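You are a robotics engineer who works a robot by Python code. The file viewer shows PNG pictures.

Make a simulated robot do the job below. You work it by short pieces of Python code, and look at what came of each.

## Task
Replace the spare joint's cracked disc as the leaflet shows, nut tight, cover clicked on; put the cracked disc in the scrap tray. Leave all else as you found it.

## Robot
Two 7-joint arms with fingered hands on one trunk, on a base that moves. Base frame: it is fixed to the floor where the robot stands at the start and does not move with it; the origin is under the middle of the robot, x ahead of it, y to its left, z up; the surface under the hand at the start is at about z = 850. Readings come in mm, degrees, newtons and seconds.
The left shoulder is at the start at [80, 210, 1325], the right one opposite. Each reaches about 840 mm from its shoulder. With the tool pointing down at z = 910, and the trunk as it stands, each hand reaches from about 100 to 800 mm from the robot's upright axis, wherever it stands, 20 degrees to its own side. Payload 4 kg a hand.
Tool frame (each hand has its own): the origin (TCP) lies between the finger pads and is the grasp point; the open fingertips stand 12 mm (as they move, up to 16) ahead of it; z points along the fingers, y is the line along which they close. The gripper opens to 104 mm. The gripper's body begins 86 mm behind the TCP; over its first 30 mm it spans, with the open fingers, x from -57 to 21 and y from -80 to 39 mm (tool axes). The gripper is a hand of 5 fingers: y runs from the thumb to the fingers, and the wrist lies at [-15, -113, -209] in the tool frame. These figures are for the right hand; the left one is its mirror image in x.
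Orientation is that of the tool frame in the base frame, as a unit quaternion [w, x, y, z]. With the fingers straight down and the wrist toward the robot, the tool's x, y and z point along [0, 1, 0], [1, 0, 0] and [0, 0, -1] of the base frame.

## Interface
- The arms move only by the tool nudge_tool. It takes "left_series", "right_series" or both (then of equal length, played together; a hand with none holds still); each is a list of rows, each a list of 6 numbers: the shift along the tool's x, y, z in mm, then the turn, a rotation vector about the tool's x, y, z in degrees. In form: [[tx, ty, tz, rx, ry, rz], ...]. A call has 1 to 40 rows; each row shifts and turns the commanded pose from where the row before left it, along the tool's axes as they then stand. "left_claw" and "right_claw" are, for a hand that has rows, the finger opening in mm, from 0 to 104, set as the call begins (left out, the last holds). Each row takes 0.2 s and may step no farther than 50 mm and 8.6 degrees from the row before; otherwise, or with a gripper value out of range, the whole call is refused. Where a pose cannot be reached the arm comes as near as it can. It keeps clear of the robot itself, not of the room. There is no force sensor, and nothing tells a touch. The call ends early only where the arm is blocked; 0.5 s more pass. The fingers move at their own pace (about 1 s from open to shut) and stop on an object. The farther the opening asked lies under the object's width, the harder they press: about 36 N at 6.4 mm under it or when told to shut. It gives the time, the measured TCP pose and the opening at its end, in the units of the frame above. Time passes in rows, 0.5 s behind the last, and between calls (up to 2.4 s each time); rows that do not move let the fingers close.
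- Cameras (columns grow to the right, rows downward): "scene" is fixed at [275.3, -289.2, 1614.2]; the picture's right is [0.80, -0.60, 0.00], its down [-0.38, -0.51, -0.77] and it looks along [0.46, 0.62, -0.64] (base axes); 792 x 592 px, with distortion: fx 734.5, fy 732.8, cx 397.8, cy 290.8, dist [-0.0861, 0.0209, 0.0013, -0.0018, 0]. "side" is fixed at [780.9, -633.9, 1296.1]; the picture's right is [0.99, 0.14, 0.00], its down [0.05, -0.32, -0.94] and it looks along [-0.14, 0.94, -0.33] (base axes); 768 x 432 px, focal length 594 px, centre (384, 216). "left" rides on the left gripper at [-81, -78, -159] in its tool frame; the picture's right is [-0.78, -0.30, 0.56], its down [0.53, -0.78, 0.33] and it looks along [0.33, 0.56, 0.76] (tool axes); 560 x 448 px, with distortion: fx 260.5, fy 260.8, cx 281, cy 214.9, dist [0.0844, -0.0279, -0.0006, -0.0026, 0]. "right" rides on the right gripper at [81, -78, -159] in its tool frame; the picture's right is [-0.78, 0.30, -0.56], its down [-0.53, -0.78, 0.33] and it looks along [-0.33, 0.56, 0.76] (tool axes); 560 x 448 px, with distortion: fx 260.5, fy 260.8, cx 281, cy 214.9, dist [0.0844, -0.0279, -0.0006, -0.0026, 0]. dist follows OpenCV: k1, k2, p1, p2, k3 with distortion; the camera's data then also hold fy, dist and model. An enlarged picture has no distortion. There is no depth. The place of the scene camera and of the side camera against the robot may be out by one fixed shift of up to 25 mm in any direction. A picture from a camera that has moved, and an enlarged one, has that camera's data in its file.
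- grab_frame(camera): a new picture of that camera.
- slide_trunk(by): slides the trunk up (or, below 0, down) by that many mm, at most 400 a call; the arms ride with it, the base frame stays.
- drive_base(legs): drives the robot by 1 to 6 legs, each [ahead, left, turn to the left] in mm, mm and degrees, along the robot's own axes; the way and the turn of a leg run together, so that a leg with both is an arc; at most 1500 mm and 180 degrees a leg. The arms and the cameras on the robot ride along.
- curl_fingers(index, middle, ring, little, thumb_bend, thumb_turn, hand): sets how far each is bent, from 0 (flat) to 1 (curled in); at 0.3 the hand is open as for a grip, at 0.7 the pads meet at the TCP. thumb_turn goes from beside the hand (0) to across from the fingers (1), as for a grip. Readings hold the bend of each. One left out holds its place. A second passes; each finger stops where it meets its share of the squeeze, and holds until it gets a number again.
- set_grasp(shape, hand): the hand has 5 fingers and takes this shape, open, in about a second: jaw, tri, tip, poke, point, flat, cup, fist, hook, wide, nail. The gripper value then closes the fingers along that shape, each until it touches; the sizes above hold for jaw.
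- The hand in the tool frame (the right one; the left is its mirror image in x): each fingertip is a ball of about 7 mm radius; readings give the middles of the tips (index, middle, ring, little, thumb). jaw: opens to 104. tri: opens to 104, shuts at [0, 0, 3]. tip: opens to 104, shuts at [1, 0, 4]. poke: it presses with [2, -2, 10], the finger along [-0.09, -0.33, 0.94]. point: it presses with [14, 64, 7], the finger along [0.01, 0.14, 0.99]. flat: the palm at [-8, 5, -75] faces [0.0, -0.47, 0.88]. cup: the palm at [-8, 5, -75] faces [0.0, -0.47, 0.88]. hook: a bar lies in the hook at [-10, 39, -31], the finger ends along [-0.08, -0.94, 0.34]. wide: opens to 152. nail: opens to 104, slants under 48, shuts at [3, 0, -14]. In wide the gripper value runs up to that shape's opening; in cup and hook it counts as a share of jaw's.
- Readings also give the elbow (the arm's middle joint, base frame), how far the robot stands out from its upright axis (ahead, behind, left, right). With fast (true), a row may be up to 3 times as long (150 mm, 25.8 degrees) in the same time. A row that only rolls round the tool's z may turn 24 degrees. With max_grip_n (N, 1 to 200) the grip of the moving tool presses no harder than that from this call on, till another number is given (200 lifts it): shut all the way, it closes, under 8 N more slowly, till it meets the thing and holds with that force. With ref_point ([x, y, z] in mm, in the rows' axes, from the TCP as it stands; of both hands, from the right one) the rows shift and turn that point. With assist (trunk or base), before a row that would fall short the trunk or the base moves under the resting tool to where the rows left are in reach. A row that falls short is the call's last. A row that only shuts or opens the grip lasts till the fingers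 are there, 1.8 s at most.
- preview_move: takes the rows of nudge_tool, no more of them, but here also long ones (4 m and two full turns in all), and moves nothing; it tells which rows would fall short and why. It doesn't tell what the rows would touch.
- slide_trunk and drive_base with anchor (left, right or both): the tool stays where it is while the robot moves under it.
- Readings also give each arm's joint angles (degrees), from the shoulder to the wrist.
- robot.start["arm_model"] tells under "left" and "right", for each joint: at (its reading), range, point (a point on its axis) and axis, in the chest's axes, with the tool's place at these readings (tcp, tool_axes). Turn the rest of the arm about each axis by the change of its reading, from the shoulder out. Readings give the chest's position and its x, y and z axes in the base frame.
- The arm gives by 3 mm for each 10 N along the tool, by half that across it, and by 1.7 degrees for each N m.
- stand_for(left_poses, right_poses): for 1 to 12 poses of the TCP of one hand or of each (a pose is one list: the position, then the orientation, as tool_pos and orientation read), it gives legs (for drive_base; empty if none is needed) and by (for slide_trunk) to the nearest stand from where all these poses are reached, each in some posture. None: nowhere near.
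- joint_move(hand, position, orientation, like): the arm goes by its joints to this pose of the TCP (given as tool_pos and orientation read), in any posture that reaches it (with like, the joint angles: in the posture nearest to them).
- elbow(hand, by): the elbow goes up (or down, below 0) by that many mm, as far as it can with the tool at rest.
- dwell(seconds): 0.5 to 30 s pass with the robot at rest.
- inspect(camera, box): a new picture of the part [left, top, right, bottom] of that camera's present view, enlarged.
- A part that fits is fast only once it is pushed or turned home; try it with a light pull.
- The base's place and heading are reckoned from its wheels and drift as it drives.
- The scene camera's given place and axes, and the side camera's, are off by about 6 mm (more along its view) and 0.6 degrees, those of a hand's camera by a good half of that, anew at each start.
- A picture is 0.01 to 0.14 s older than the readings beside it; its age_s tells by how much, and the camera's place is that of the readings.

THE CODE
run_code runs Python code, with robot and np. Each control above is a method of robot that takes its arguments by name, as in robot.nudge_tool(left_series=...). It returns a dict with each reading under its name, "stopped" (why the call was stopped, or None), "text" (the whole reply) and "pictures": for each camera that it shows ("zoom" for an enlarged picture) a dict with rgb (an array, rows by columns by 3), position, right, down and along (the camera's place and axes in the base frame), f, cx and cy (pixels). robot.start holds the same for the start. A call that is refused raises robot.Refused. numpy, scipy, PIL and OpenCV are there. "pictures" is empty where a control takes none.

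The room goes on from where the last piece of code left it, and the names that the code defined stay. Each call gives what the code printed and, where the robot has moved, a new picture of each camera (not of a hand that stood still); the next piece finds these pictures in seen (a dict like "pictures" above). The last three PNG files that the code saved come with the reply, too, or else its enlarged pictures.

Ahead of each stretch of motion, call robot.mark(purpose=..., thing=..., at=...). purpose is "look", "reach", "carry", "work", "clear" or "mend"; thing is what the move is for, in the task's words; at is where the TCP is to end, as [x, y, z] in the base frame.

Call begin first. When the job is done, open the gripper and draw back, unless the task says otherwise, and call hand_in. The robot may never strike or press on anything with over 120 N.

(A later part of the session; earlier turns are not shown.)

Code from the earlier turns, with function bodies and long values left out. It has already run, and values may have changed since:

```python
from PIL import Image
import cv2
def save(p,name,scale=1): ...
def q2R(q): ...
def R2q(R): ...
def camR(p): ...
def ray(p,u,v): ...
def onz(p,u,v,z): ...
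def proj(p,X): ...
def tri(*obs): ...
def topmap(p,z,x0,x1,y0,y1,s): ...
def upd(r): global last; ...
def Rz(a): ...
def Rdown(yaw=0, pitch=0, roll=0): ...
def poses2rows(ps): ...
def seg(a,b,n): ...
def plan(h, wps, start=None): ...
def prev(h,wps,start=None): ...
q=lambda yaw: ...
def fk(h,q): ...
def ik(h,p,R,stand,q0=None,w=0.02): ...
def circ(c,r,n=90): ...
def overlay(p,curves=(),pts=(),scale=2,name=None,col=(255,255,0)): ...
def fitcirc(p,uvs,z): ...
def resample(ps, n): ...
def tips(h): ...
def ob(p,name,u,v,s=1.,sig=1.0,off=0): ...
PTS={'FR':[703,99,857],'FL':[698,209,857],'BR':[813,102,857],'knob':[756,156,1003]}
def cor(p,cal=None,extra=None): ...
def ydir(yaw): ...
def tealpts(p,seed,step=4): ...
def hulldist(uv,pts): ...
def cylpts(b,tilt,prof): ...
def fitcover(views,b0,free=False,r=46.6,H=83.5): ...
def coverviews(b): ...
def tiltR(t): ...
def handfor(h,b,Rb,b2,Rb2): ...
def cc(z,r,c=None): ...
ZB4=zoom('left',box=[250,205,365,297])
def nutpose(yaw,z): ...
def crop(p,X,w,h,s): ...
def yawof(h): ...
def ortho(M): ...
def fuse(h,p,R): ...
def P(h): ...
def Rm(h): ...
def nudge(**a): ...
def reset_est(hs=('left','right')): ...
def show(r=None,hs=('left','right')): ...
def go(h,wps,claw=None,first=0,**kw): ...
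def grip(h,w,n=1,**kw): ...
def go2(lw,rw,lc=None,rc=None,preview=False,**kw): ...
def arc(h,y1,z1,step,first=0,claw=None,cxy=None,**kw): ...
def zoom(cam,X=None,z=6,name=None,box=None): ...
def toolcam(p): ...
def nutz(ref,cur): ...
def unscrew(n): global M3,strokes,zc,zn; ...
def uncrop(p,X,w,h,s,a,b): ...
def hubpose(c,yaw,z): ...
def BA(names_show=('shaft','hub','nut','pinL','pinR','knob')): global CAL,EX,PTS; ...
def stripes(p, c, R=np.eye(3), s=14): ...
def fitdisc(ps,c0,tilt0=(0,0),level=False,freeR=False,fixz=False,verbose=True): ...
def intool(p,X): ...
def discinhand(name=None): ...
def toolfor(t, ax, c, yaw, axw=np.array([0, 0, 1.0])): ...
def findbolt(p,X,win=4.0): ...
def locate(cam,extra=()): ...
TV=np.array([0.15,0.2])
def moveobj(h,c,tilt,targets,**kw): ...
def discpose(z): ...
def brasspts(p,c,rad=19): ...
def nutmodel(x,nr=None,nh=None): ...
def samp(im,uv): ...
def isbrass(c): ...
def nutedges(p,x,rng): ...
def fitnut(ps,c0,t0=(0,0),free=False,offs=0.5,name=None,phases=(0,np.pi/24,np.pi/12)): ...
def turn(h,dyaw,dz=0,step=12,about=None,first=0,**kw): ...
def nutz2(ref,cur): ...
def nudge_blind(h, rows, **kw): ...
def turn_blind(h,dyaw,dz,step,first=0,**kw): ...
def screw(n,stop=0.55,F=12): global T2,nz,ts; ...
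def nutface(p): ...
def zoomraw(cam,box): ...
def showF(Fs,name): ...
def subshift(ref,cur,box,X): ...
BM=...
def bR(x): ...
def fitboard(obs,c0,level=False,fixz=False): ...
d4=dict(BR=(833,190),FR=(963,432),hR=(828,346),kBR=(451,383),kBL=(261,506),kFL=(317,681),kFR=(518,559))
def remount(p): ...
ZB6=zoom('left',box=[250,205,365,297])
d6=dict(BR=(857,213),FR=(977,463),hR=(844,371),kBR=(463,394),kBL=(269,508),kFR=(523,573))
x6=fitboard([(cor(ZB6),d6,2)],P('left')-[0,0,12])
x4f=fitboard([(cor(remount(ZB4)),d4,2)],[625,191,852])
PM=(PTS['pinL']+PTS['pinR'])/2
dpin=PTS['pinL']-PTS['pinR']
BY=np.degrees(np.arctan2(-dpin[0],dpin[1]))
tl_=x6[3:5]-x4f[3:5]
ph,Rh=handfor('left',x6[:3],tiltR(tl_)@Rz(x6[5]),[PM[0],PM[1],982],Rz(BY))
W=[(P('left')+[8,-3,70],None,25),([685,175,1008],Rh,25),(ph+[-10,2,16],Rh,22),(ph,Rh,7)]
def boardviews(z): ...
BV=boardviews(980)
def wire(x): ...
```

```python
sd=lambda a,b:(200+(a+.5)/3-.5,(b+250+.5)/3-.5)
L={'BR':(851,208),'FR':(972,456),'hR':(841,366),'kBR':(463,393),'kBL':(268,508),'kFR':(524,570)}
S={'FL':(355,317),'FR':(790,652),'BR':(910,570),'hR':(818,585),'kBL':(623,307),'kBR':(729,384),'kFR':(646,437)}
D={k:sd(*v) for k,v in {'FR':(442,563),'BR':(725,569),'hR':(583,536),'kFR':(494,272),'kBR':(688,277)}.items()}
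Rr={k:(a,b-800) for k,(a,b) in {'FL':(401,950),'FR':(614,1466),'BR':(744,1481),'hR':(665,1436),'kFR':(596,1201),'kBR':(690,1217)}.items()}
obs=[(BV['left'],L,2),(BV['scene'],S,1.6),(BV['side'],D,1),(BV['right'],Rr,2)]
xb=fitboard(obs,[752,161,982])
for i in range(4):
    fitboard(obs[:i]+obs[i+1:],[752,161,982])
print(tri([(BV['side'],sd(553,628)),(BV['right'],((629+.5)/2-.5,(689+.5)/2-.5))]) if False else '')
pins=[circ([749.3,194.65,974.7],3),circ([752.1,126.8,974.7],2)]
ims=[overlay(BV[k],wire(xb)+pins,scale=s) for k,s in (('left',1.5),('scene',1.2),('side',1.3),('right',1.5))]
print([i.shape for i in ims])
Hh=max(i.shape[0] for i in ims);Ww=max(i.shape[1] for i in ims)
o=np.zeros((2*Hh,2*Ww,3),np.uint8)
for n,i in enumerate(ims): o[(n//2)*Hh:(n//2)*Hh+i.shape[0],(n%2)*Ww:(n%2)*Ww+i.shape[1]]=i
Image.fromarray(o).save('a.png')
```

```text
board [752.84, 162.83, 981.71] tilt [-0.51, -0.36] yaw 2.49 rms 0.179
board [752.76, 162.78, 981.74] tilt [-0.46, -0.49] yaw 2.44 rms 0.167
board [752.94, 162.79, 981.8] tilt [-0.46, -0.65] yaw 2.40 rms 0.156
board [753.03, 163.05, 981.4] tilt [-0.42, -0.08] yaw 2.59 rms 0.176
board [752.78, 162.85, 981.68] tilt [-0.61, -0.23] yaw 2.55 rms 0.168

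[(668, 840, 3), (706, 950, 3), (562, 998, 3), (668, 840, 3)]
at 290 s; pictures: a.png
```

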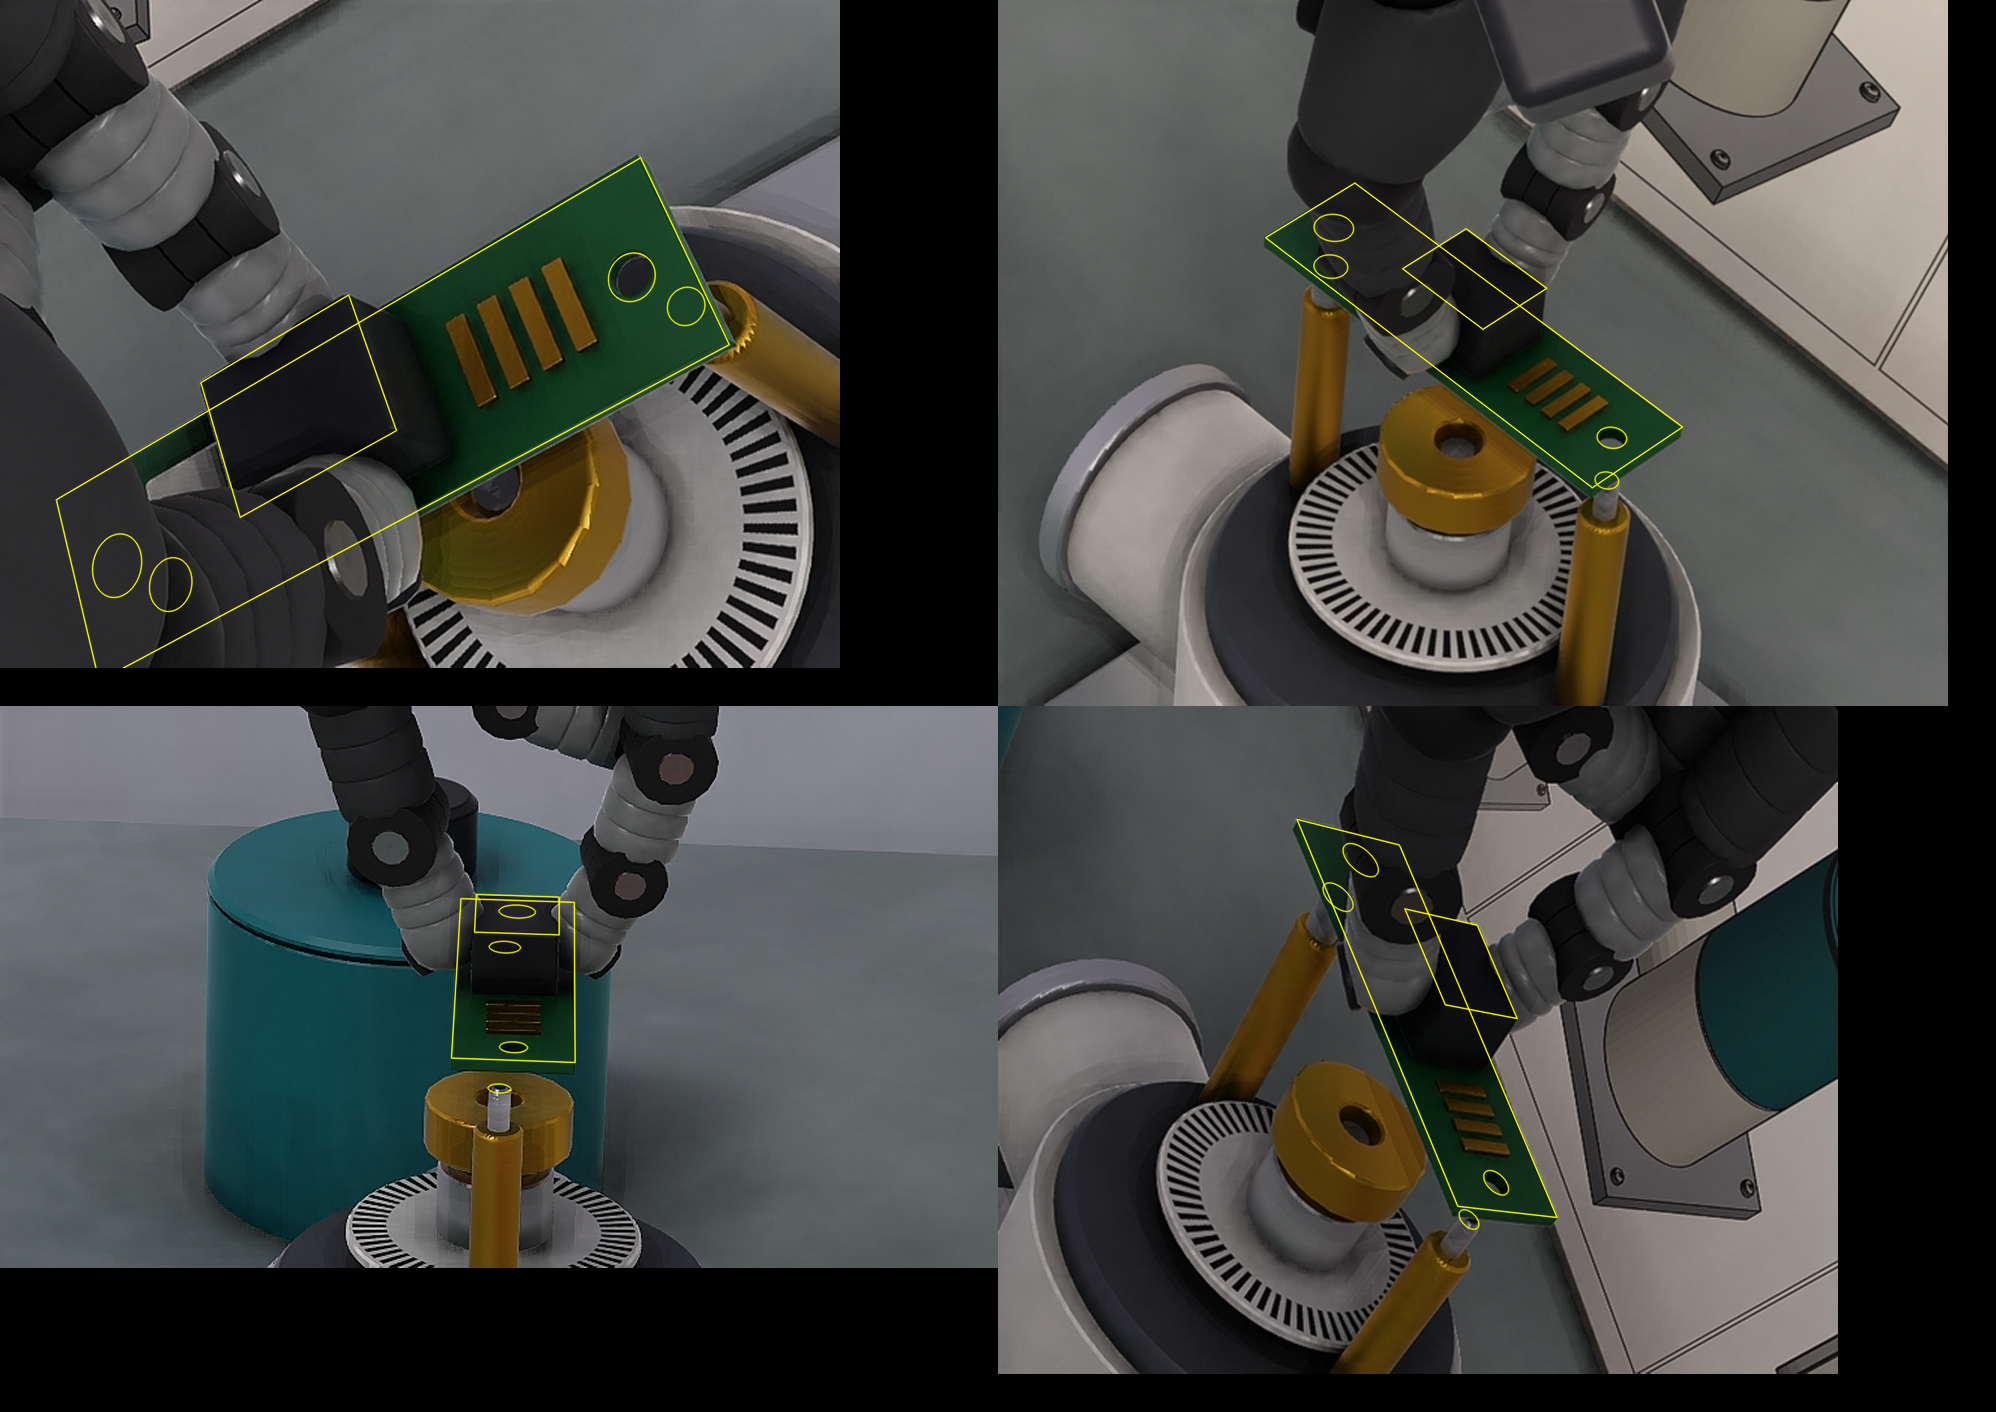

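```python
print(TV)
robot.mark(purpose='carry',thing='sensor board',at=[752,160.7,981.5])
Rt=tiltR(TV)@Rz(BY)
p2,R2=handfor('left',xb[:3],bR(xb),[PM[0],PM[1],977.7],Rt)
print(p2-P('left'))
r=go('left',[(p2,R2,3)])
BV=boardviews(977.7)
xe=np.r_[PM[:2],977.7,TV,BY]
def quad(V,curves,name,sc=(('left',1.5),('scene',1.2),('side',1.3),('right',1.5))):
    ims=[overlay(V[k],curves,scale=s) for k,s in sc]
    Hh=max(i.shape[0] for i in ims);Ww=max(i.shape[1] for i in ims)
    o=np.zeros((2*Hh,2*Ww,3),np.uint8)
    for n,i in enumerate(ims): o[(n//2)*Hh:(n//2)*Hh+i.shape[0],(n%2)*Ww:(n%2)*Ww+i.shape[1]]=i
    Image.fromarray(o).save(name)
quad(BV,wire(xe)+pins,'a.png')
```

```text
[0.1 0.2]
[-2.  -2.2 -4. ]
t 290.6 stopped None
  left [751.7 160.7 988.6] est [752.  160.6 989.1] yaw 4.0 z [0.019, 0.012, -1.0] w 7.6 q [17.7, 12.5, -19.5, 108.8, -0.7, -82.7, 6.7] tips [[-2.0, 10.9, 5.2], [-0.9, -13.4, 2.6]]
left tied by ['FL', 'FR', 'BR'] [0.09, 0.07, 0.47, 0.02, -0.04, -0.03] res [0.01, 0.03, -0.05, 0.03, 0.03, -0.08]
right tied by ['FL', 'FR', 'BR'] [-0.72, -0.53, 0.84, 0.01, -0.07, 0.01] res [-0.05, -0.03, -0.15, 0.05, 0.21, -0.0]
at 291 s; pictures: scene, left, side, a.png
```

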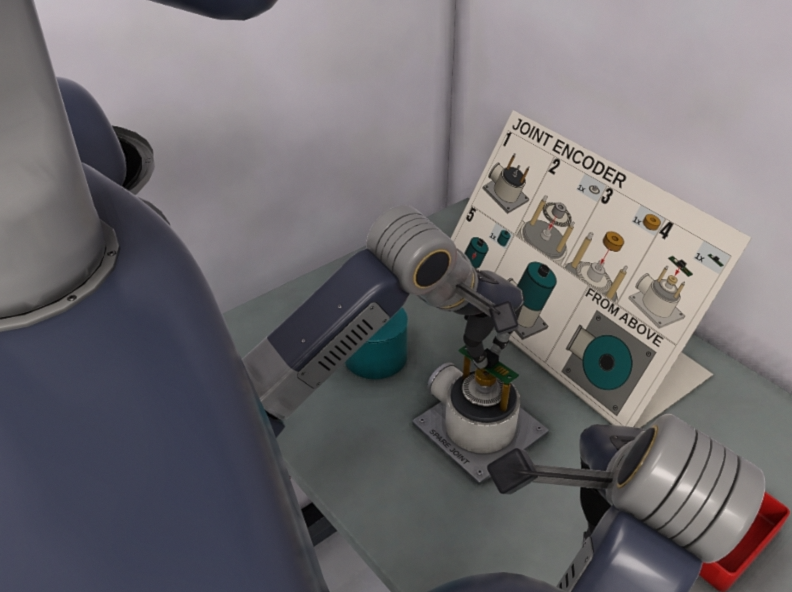

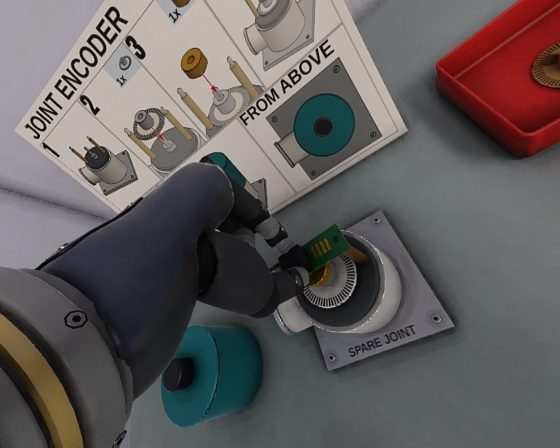

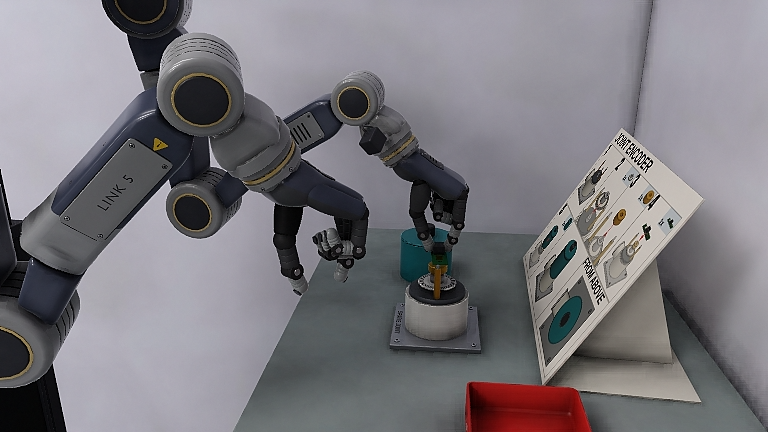

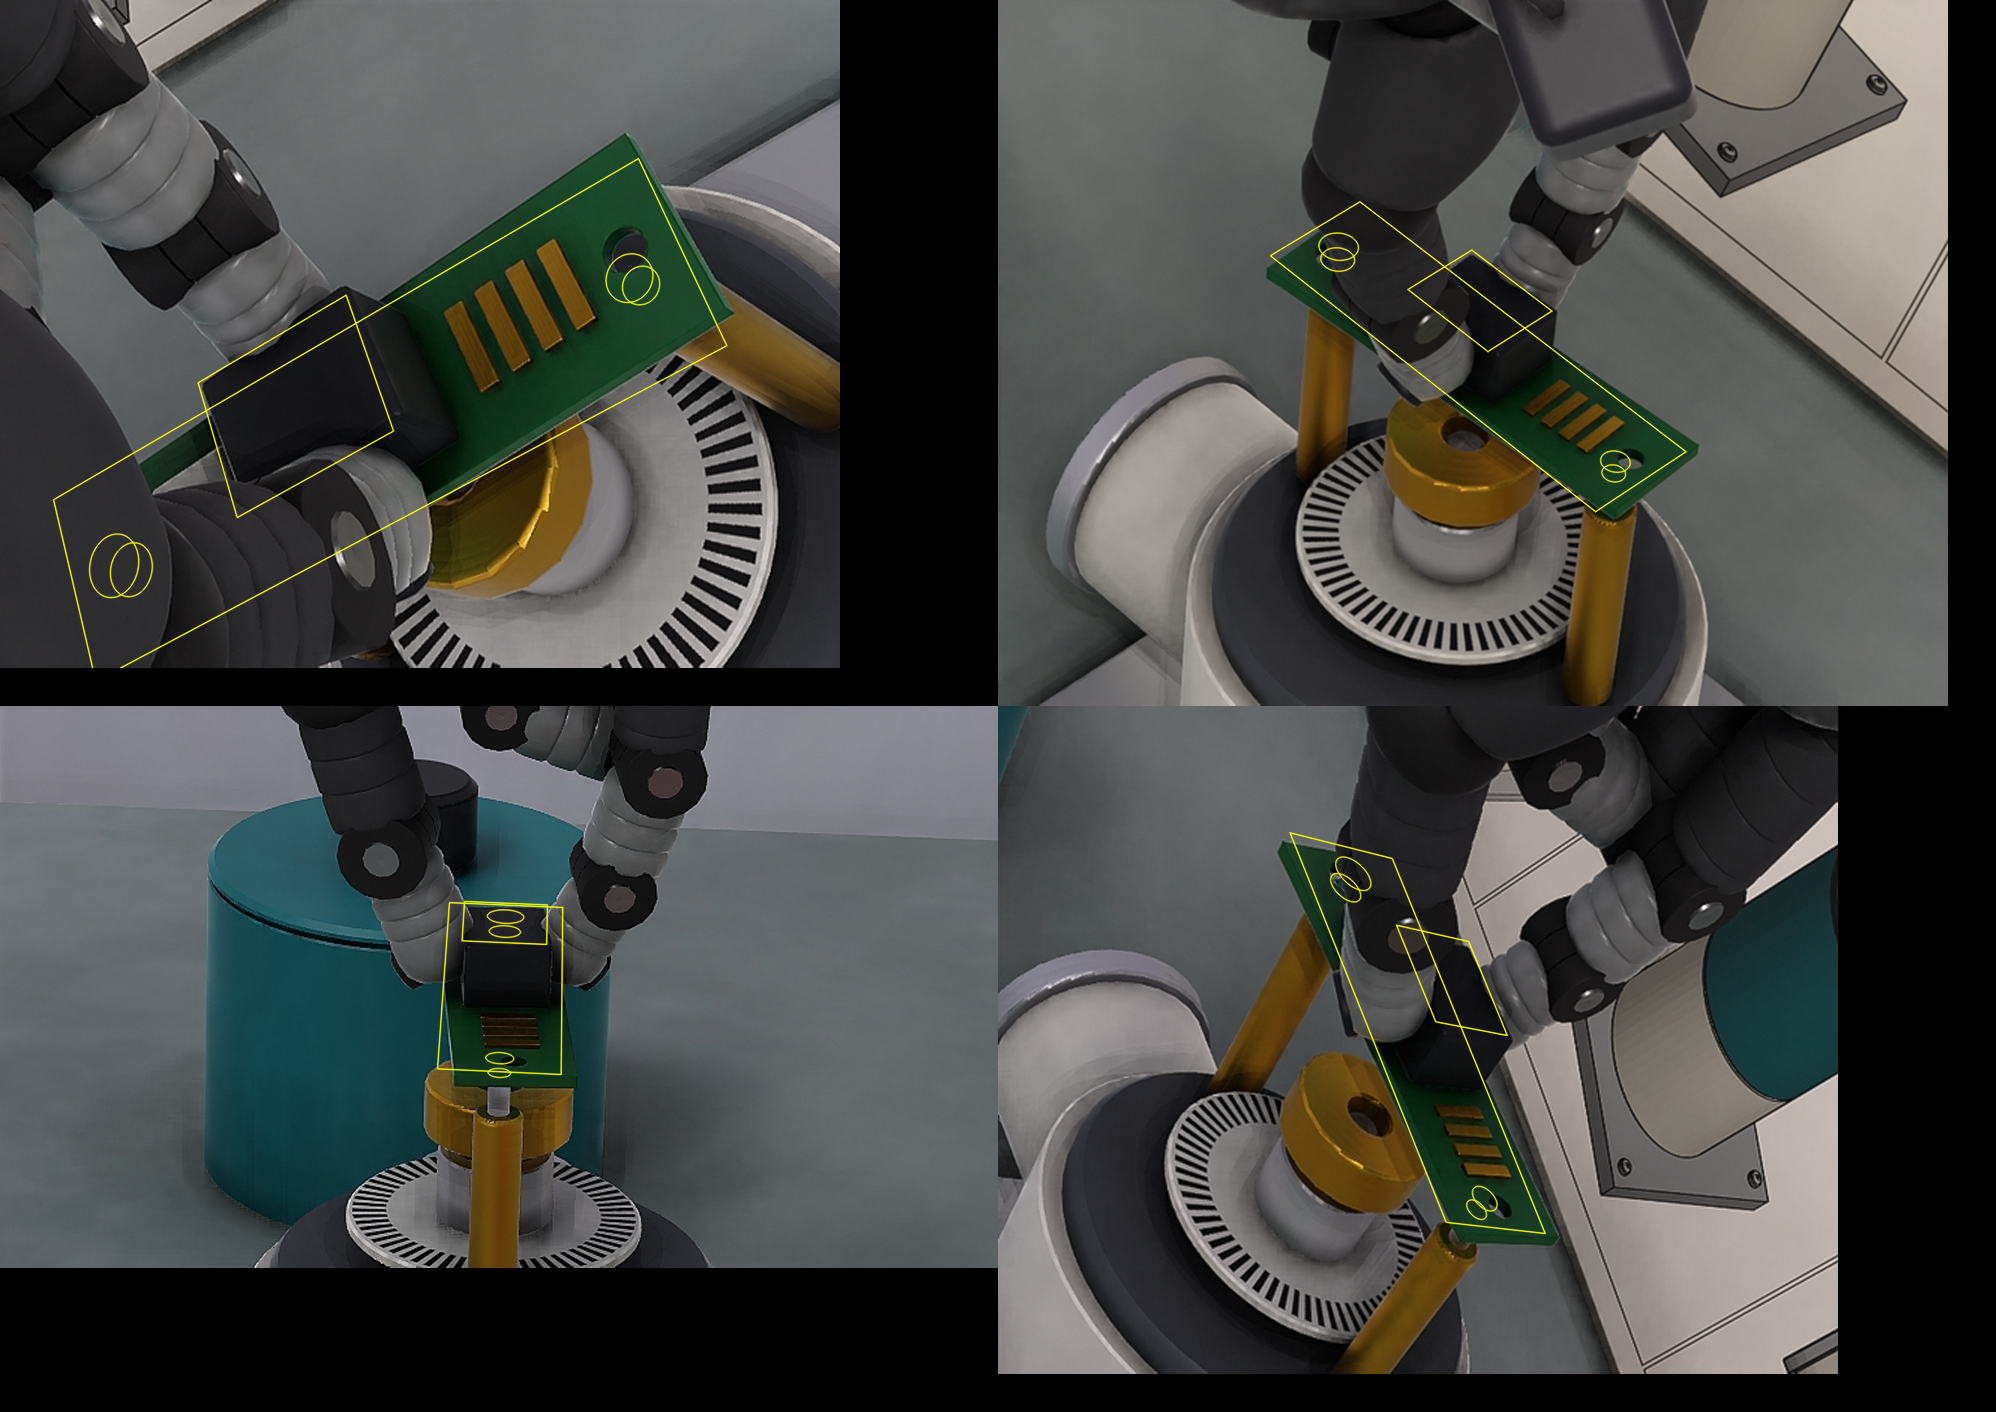

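```python
for k,s in (('left',2),('scene',1.6),('right',2)):
    Image.fromarray(overlay(BV[k],[],scale=s)).save(k+'_b.png')
```

```text
at 291 s; pictures: left_b.png, scene_b.png, right_b.png
```

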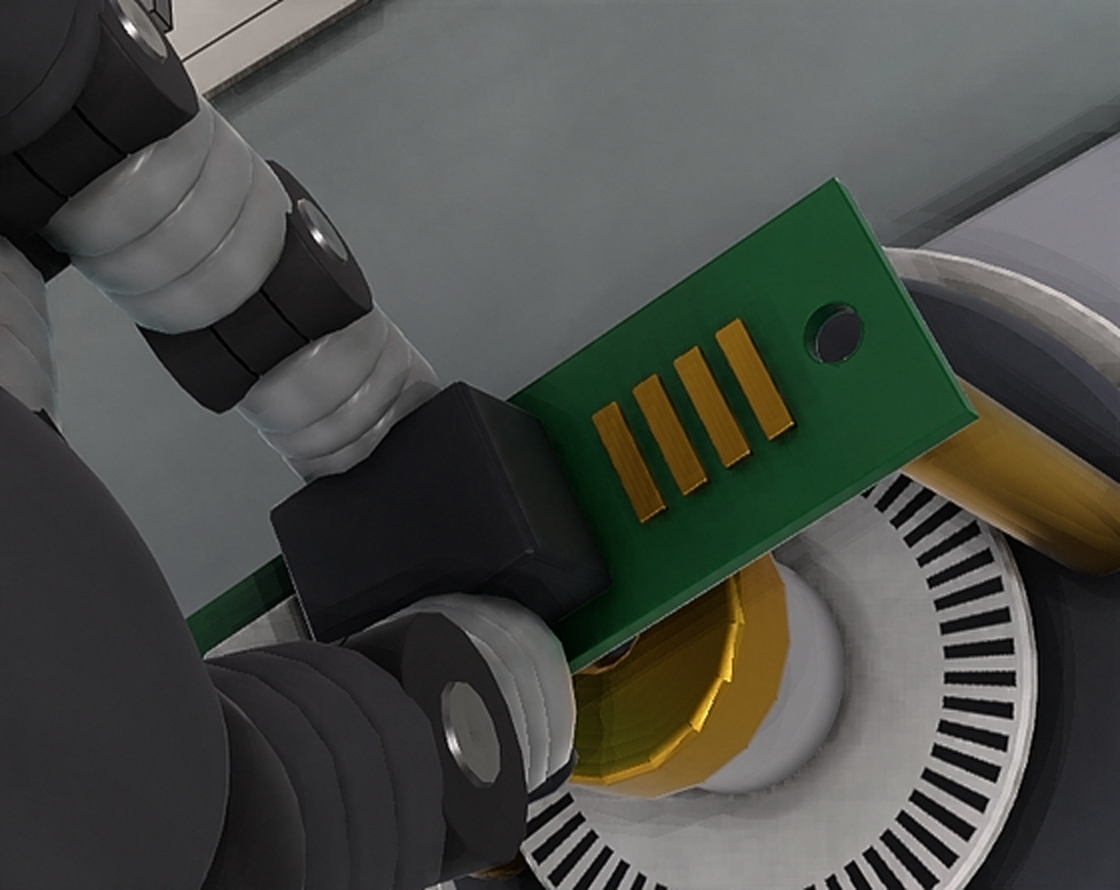

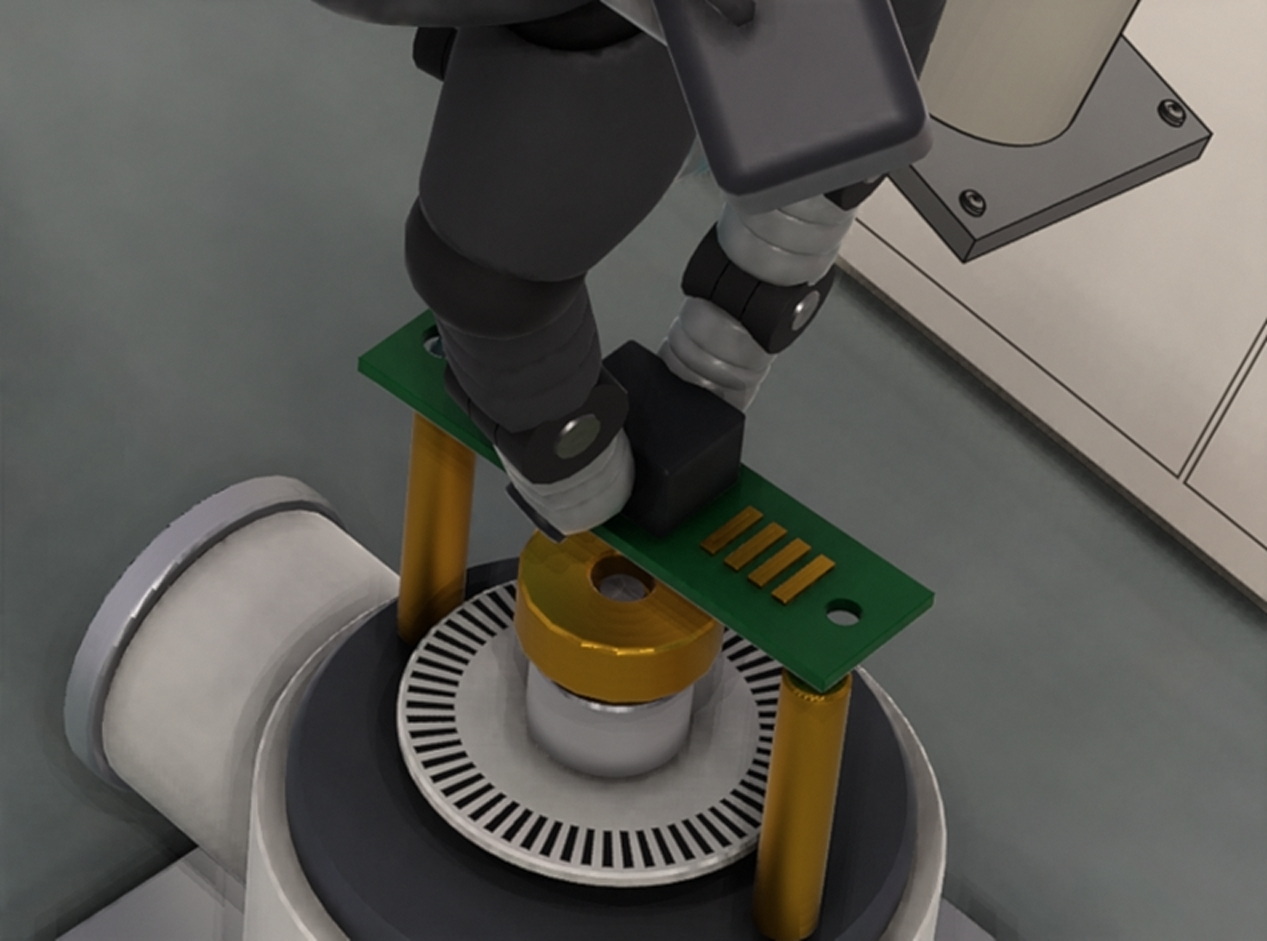

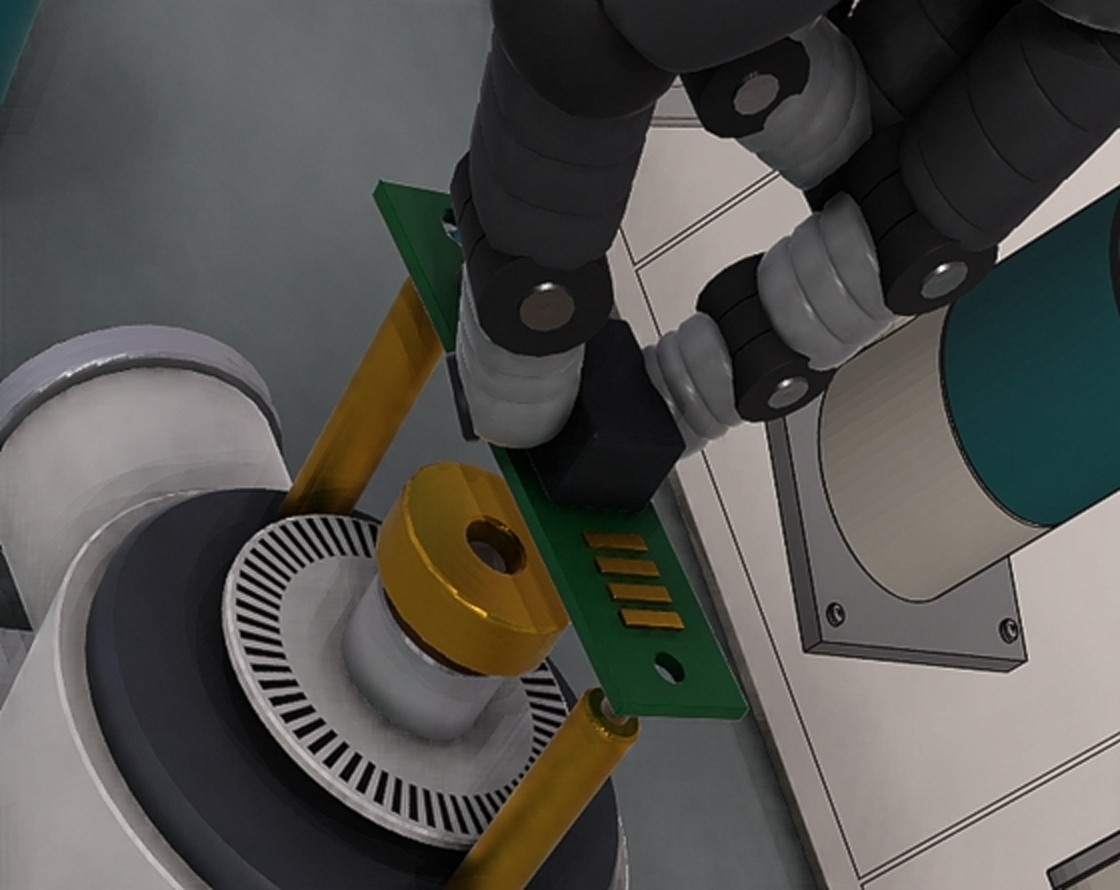

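```python
im=Image.fromarray(BV['side']['rgb'][:,200:570]).resize((370*3,BV['side']['rgb'].shape[0]*3),Image.LANCZOS).crop((0,250,1110,1150)); im.save('s_b.png')
```

```text
at 291 s; pictures: s_b.png
```

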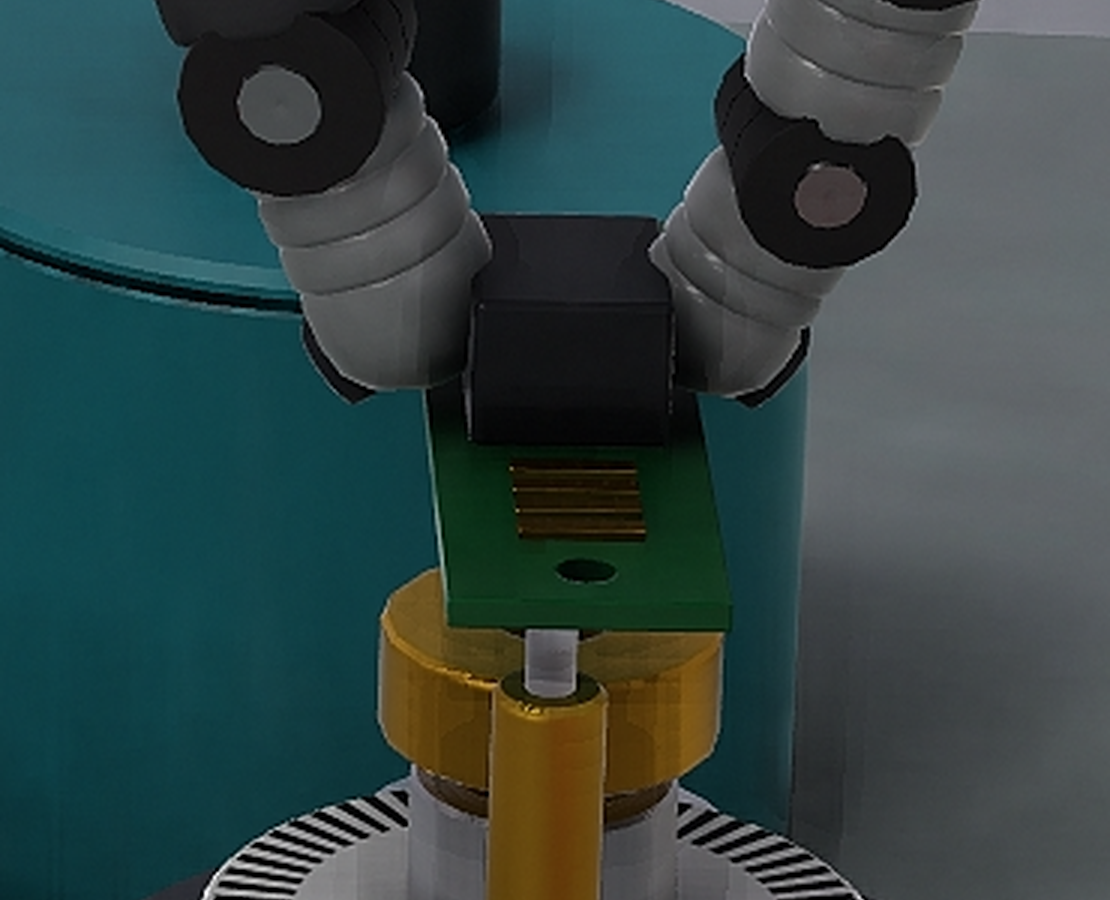

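```python
L=dict(BR=(836,179),FR=(975,416),hR=(835,333),kBR=(460,381),kBL=(272,508),kFR=(530,552))
S=dict(FL=(359,358),FR=(823,684),BR=(933,596),hR=(843,611),kBL=(632,340),kBR=(744,415),kFR=(666,471))
Rr=dict(FL=(380,181),FR=(622,704),BR=(746,707),hR=(669,667),kFR=(596,436),kBR=(684,446))
D={k:sd(*v) for k,v in dict(FR=(447,603),BR=(732,606),hR=(586,571),kFR=(475,304),kBR=(670,305)).items()}
obs=[(BV['left'],L,2),(BV['scene'],S,1.6),(BV['side'],D,1),(BV['right'],Rr,2)]
xb0=xb.copy()
xb=fitboard(obs,[752,161,977])
for k in('hR','hL'): print(k, xb[:3]+bR(xb)@np.array(BM[k]))
print(P('left'),tips('left'))
quad(BV,wire(xb)+pins,'a.png')
```

```text
board [751.2, 159.71, 977.34] tilt [0.03, -0.02] yaw 6.06 rms 0.228
hR [754.8 125.9 977.3]
hL [747.6 193.5 977.4]
[752.1 160.6 989.2] [[ 763.2  159.4  984.2]
 [ 748.2  168.7 1048. ]
 [ 745.   183.9 1055.6]
 [ 742.6  195.6 1059.3]
 [ 738.9  158.8  986.3]]
at 291 s; pictures: a.png
```

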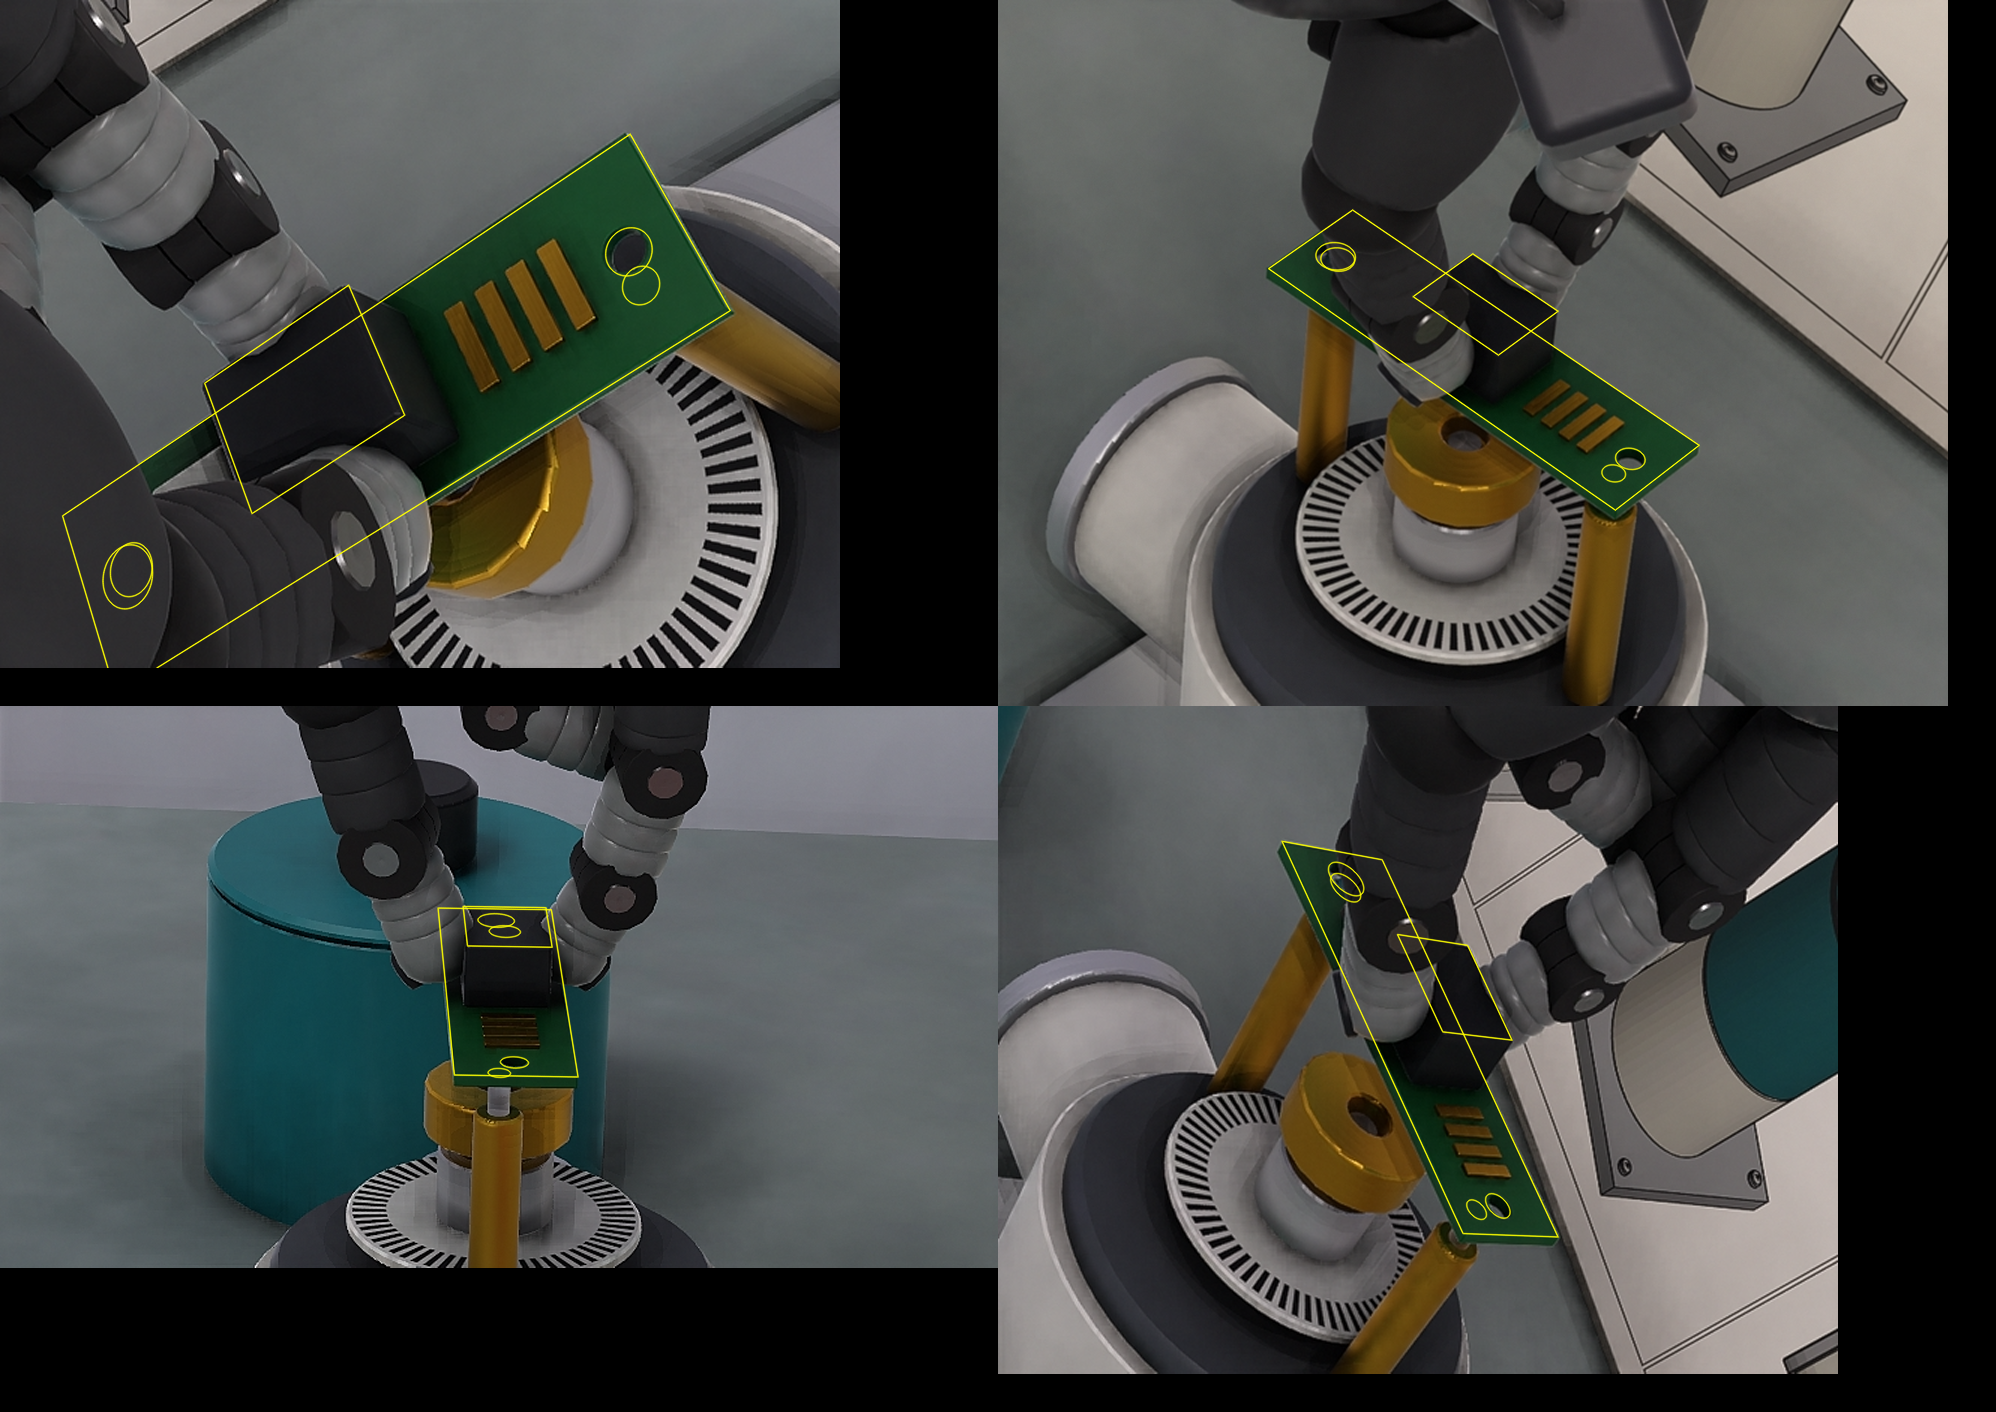

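```python
robot.mark(purpose='mend',thing='sensor board',at=[751.5,161.6,990.7])
p1=P('left')+np.array([0,0,1.5])
p2,R2=handfor('left',xb[:3],bR(xb),[PM[0],PM[1],978.8],Rt)
r=go('left',[(p1,None,3),(p2,R2,2,2)])
BV=boardviews(977.7)
xe=np.r_[PM[:2],978.8,TV,BY]
quad(BV,wire(xe)+pins,'a.png')
```

```text
t 291.5 stopped None
  left [750.3 161.6 991.4] est [751.3 161.6 990.9] yaw 0.3 z [0.017, 0.011, -1.0] w 8.0 q [18.9, 12.7, -18.9, 109.0, 2.7, -82.8, 2.0] tips [[-1.7, 11.4, 5.2], [-0.9, -13.4, 2.6]]
left tied by ['FL', 'FR', 'BR'] [-0.05, -0.1, 0.59, -0.01, -0.04, -0.03] res [0.01, 0.04, -0.04, 0.05, 0.02, -0.1]
right tied by ['FL', 'FR', 'BR'] [-0.61, -0.42, 0.6, -0.0, -0.09, 0.03] res [-0.01, -0.01, -0.17, 0.09, 0.18, -0.06]
at 292 s; pictures: scene, left, side, a.png
```

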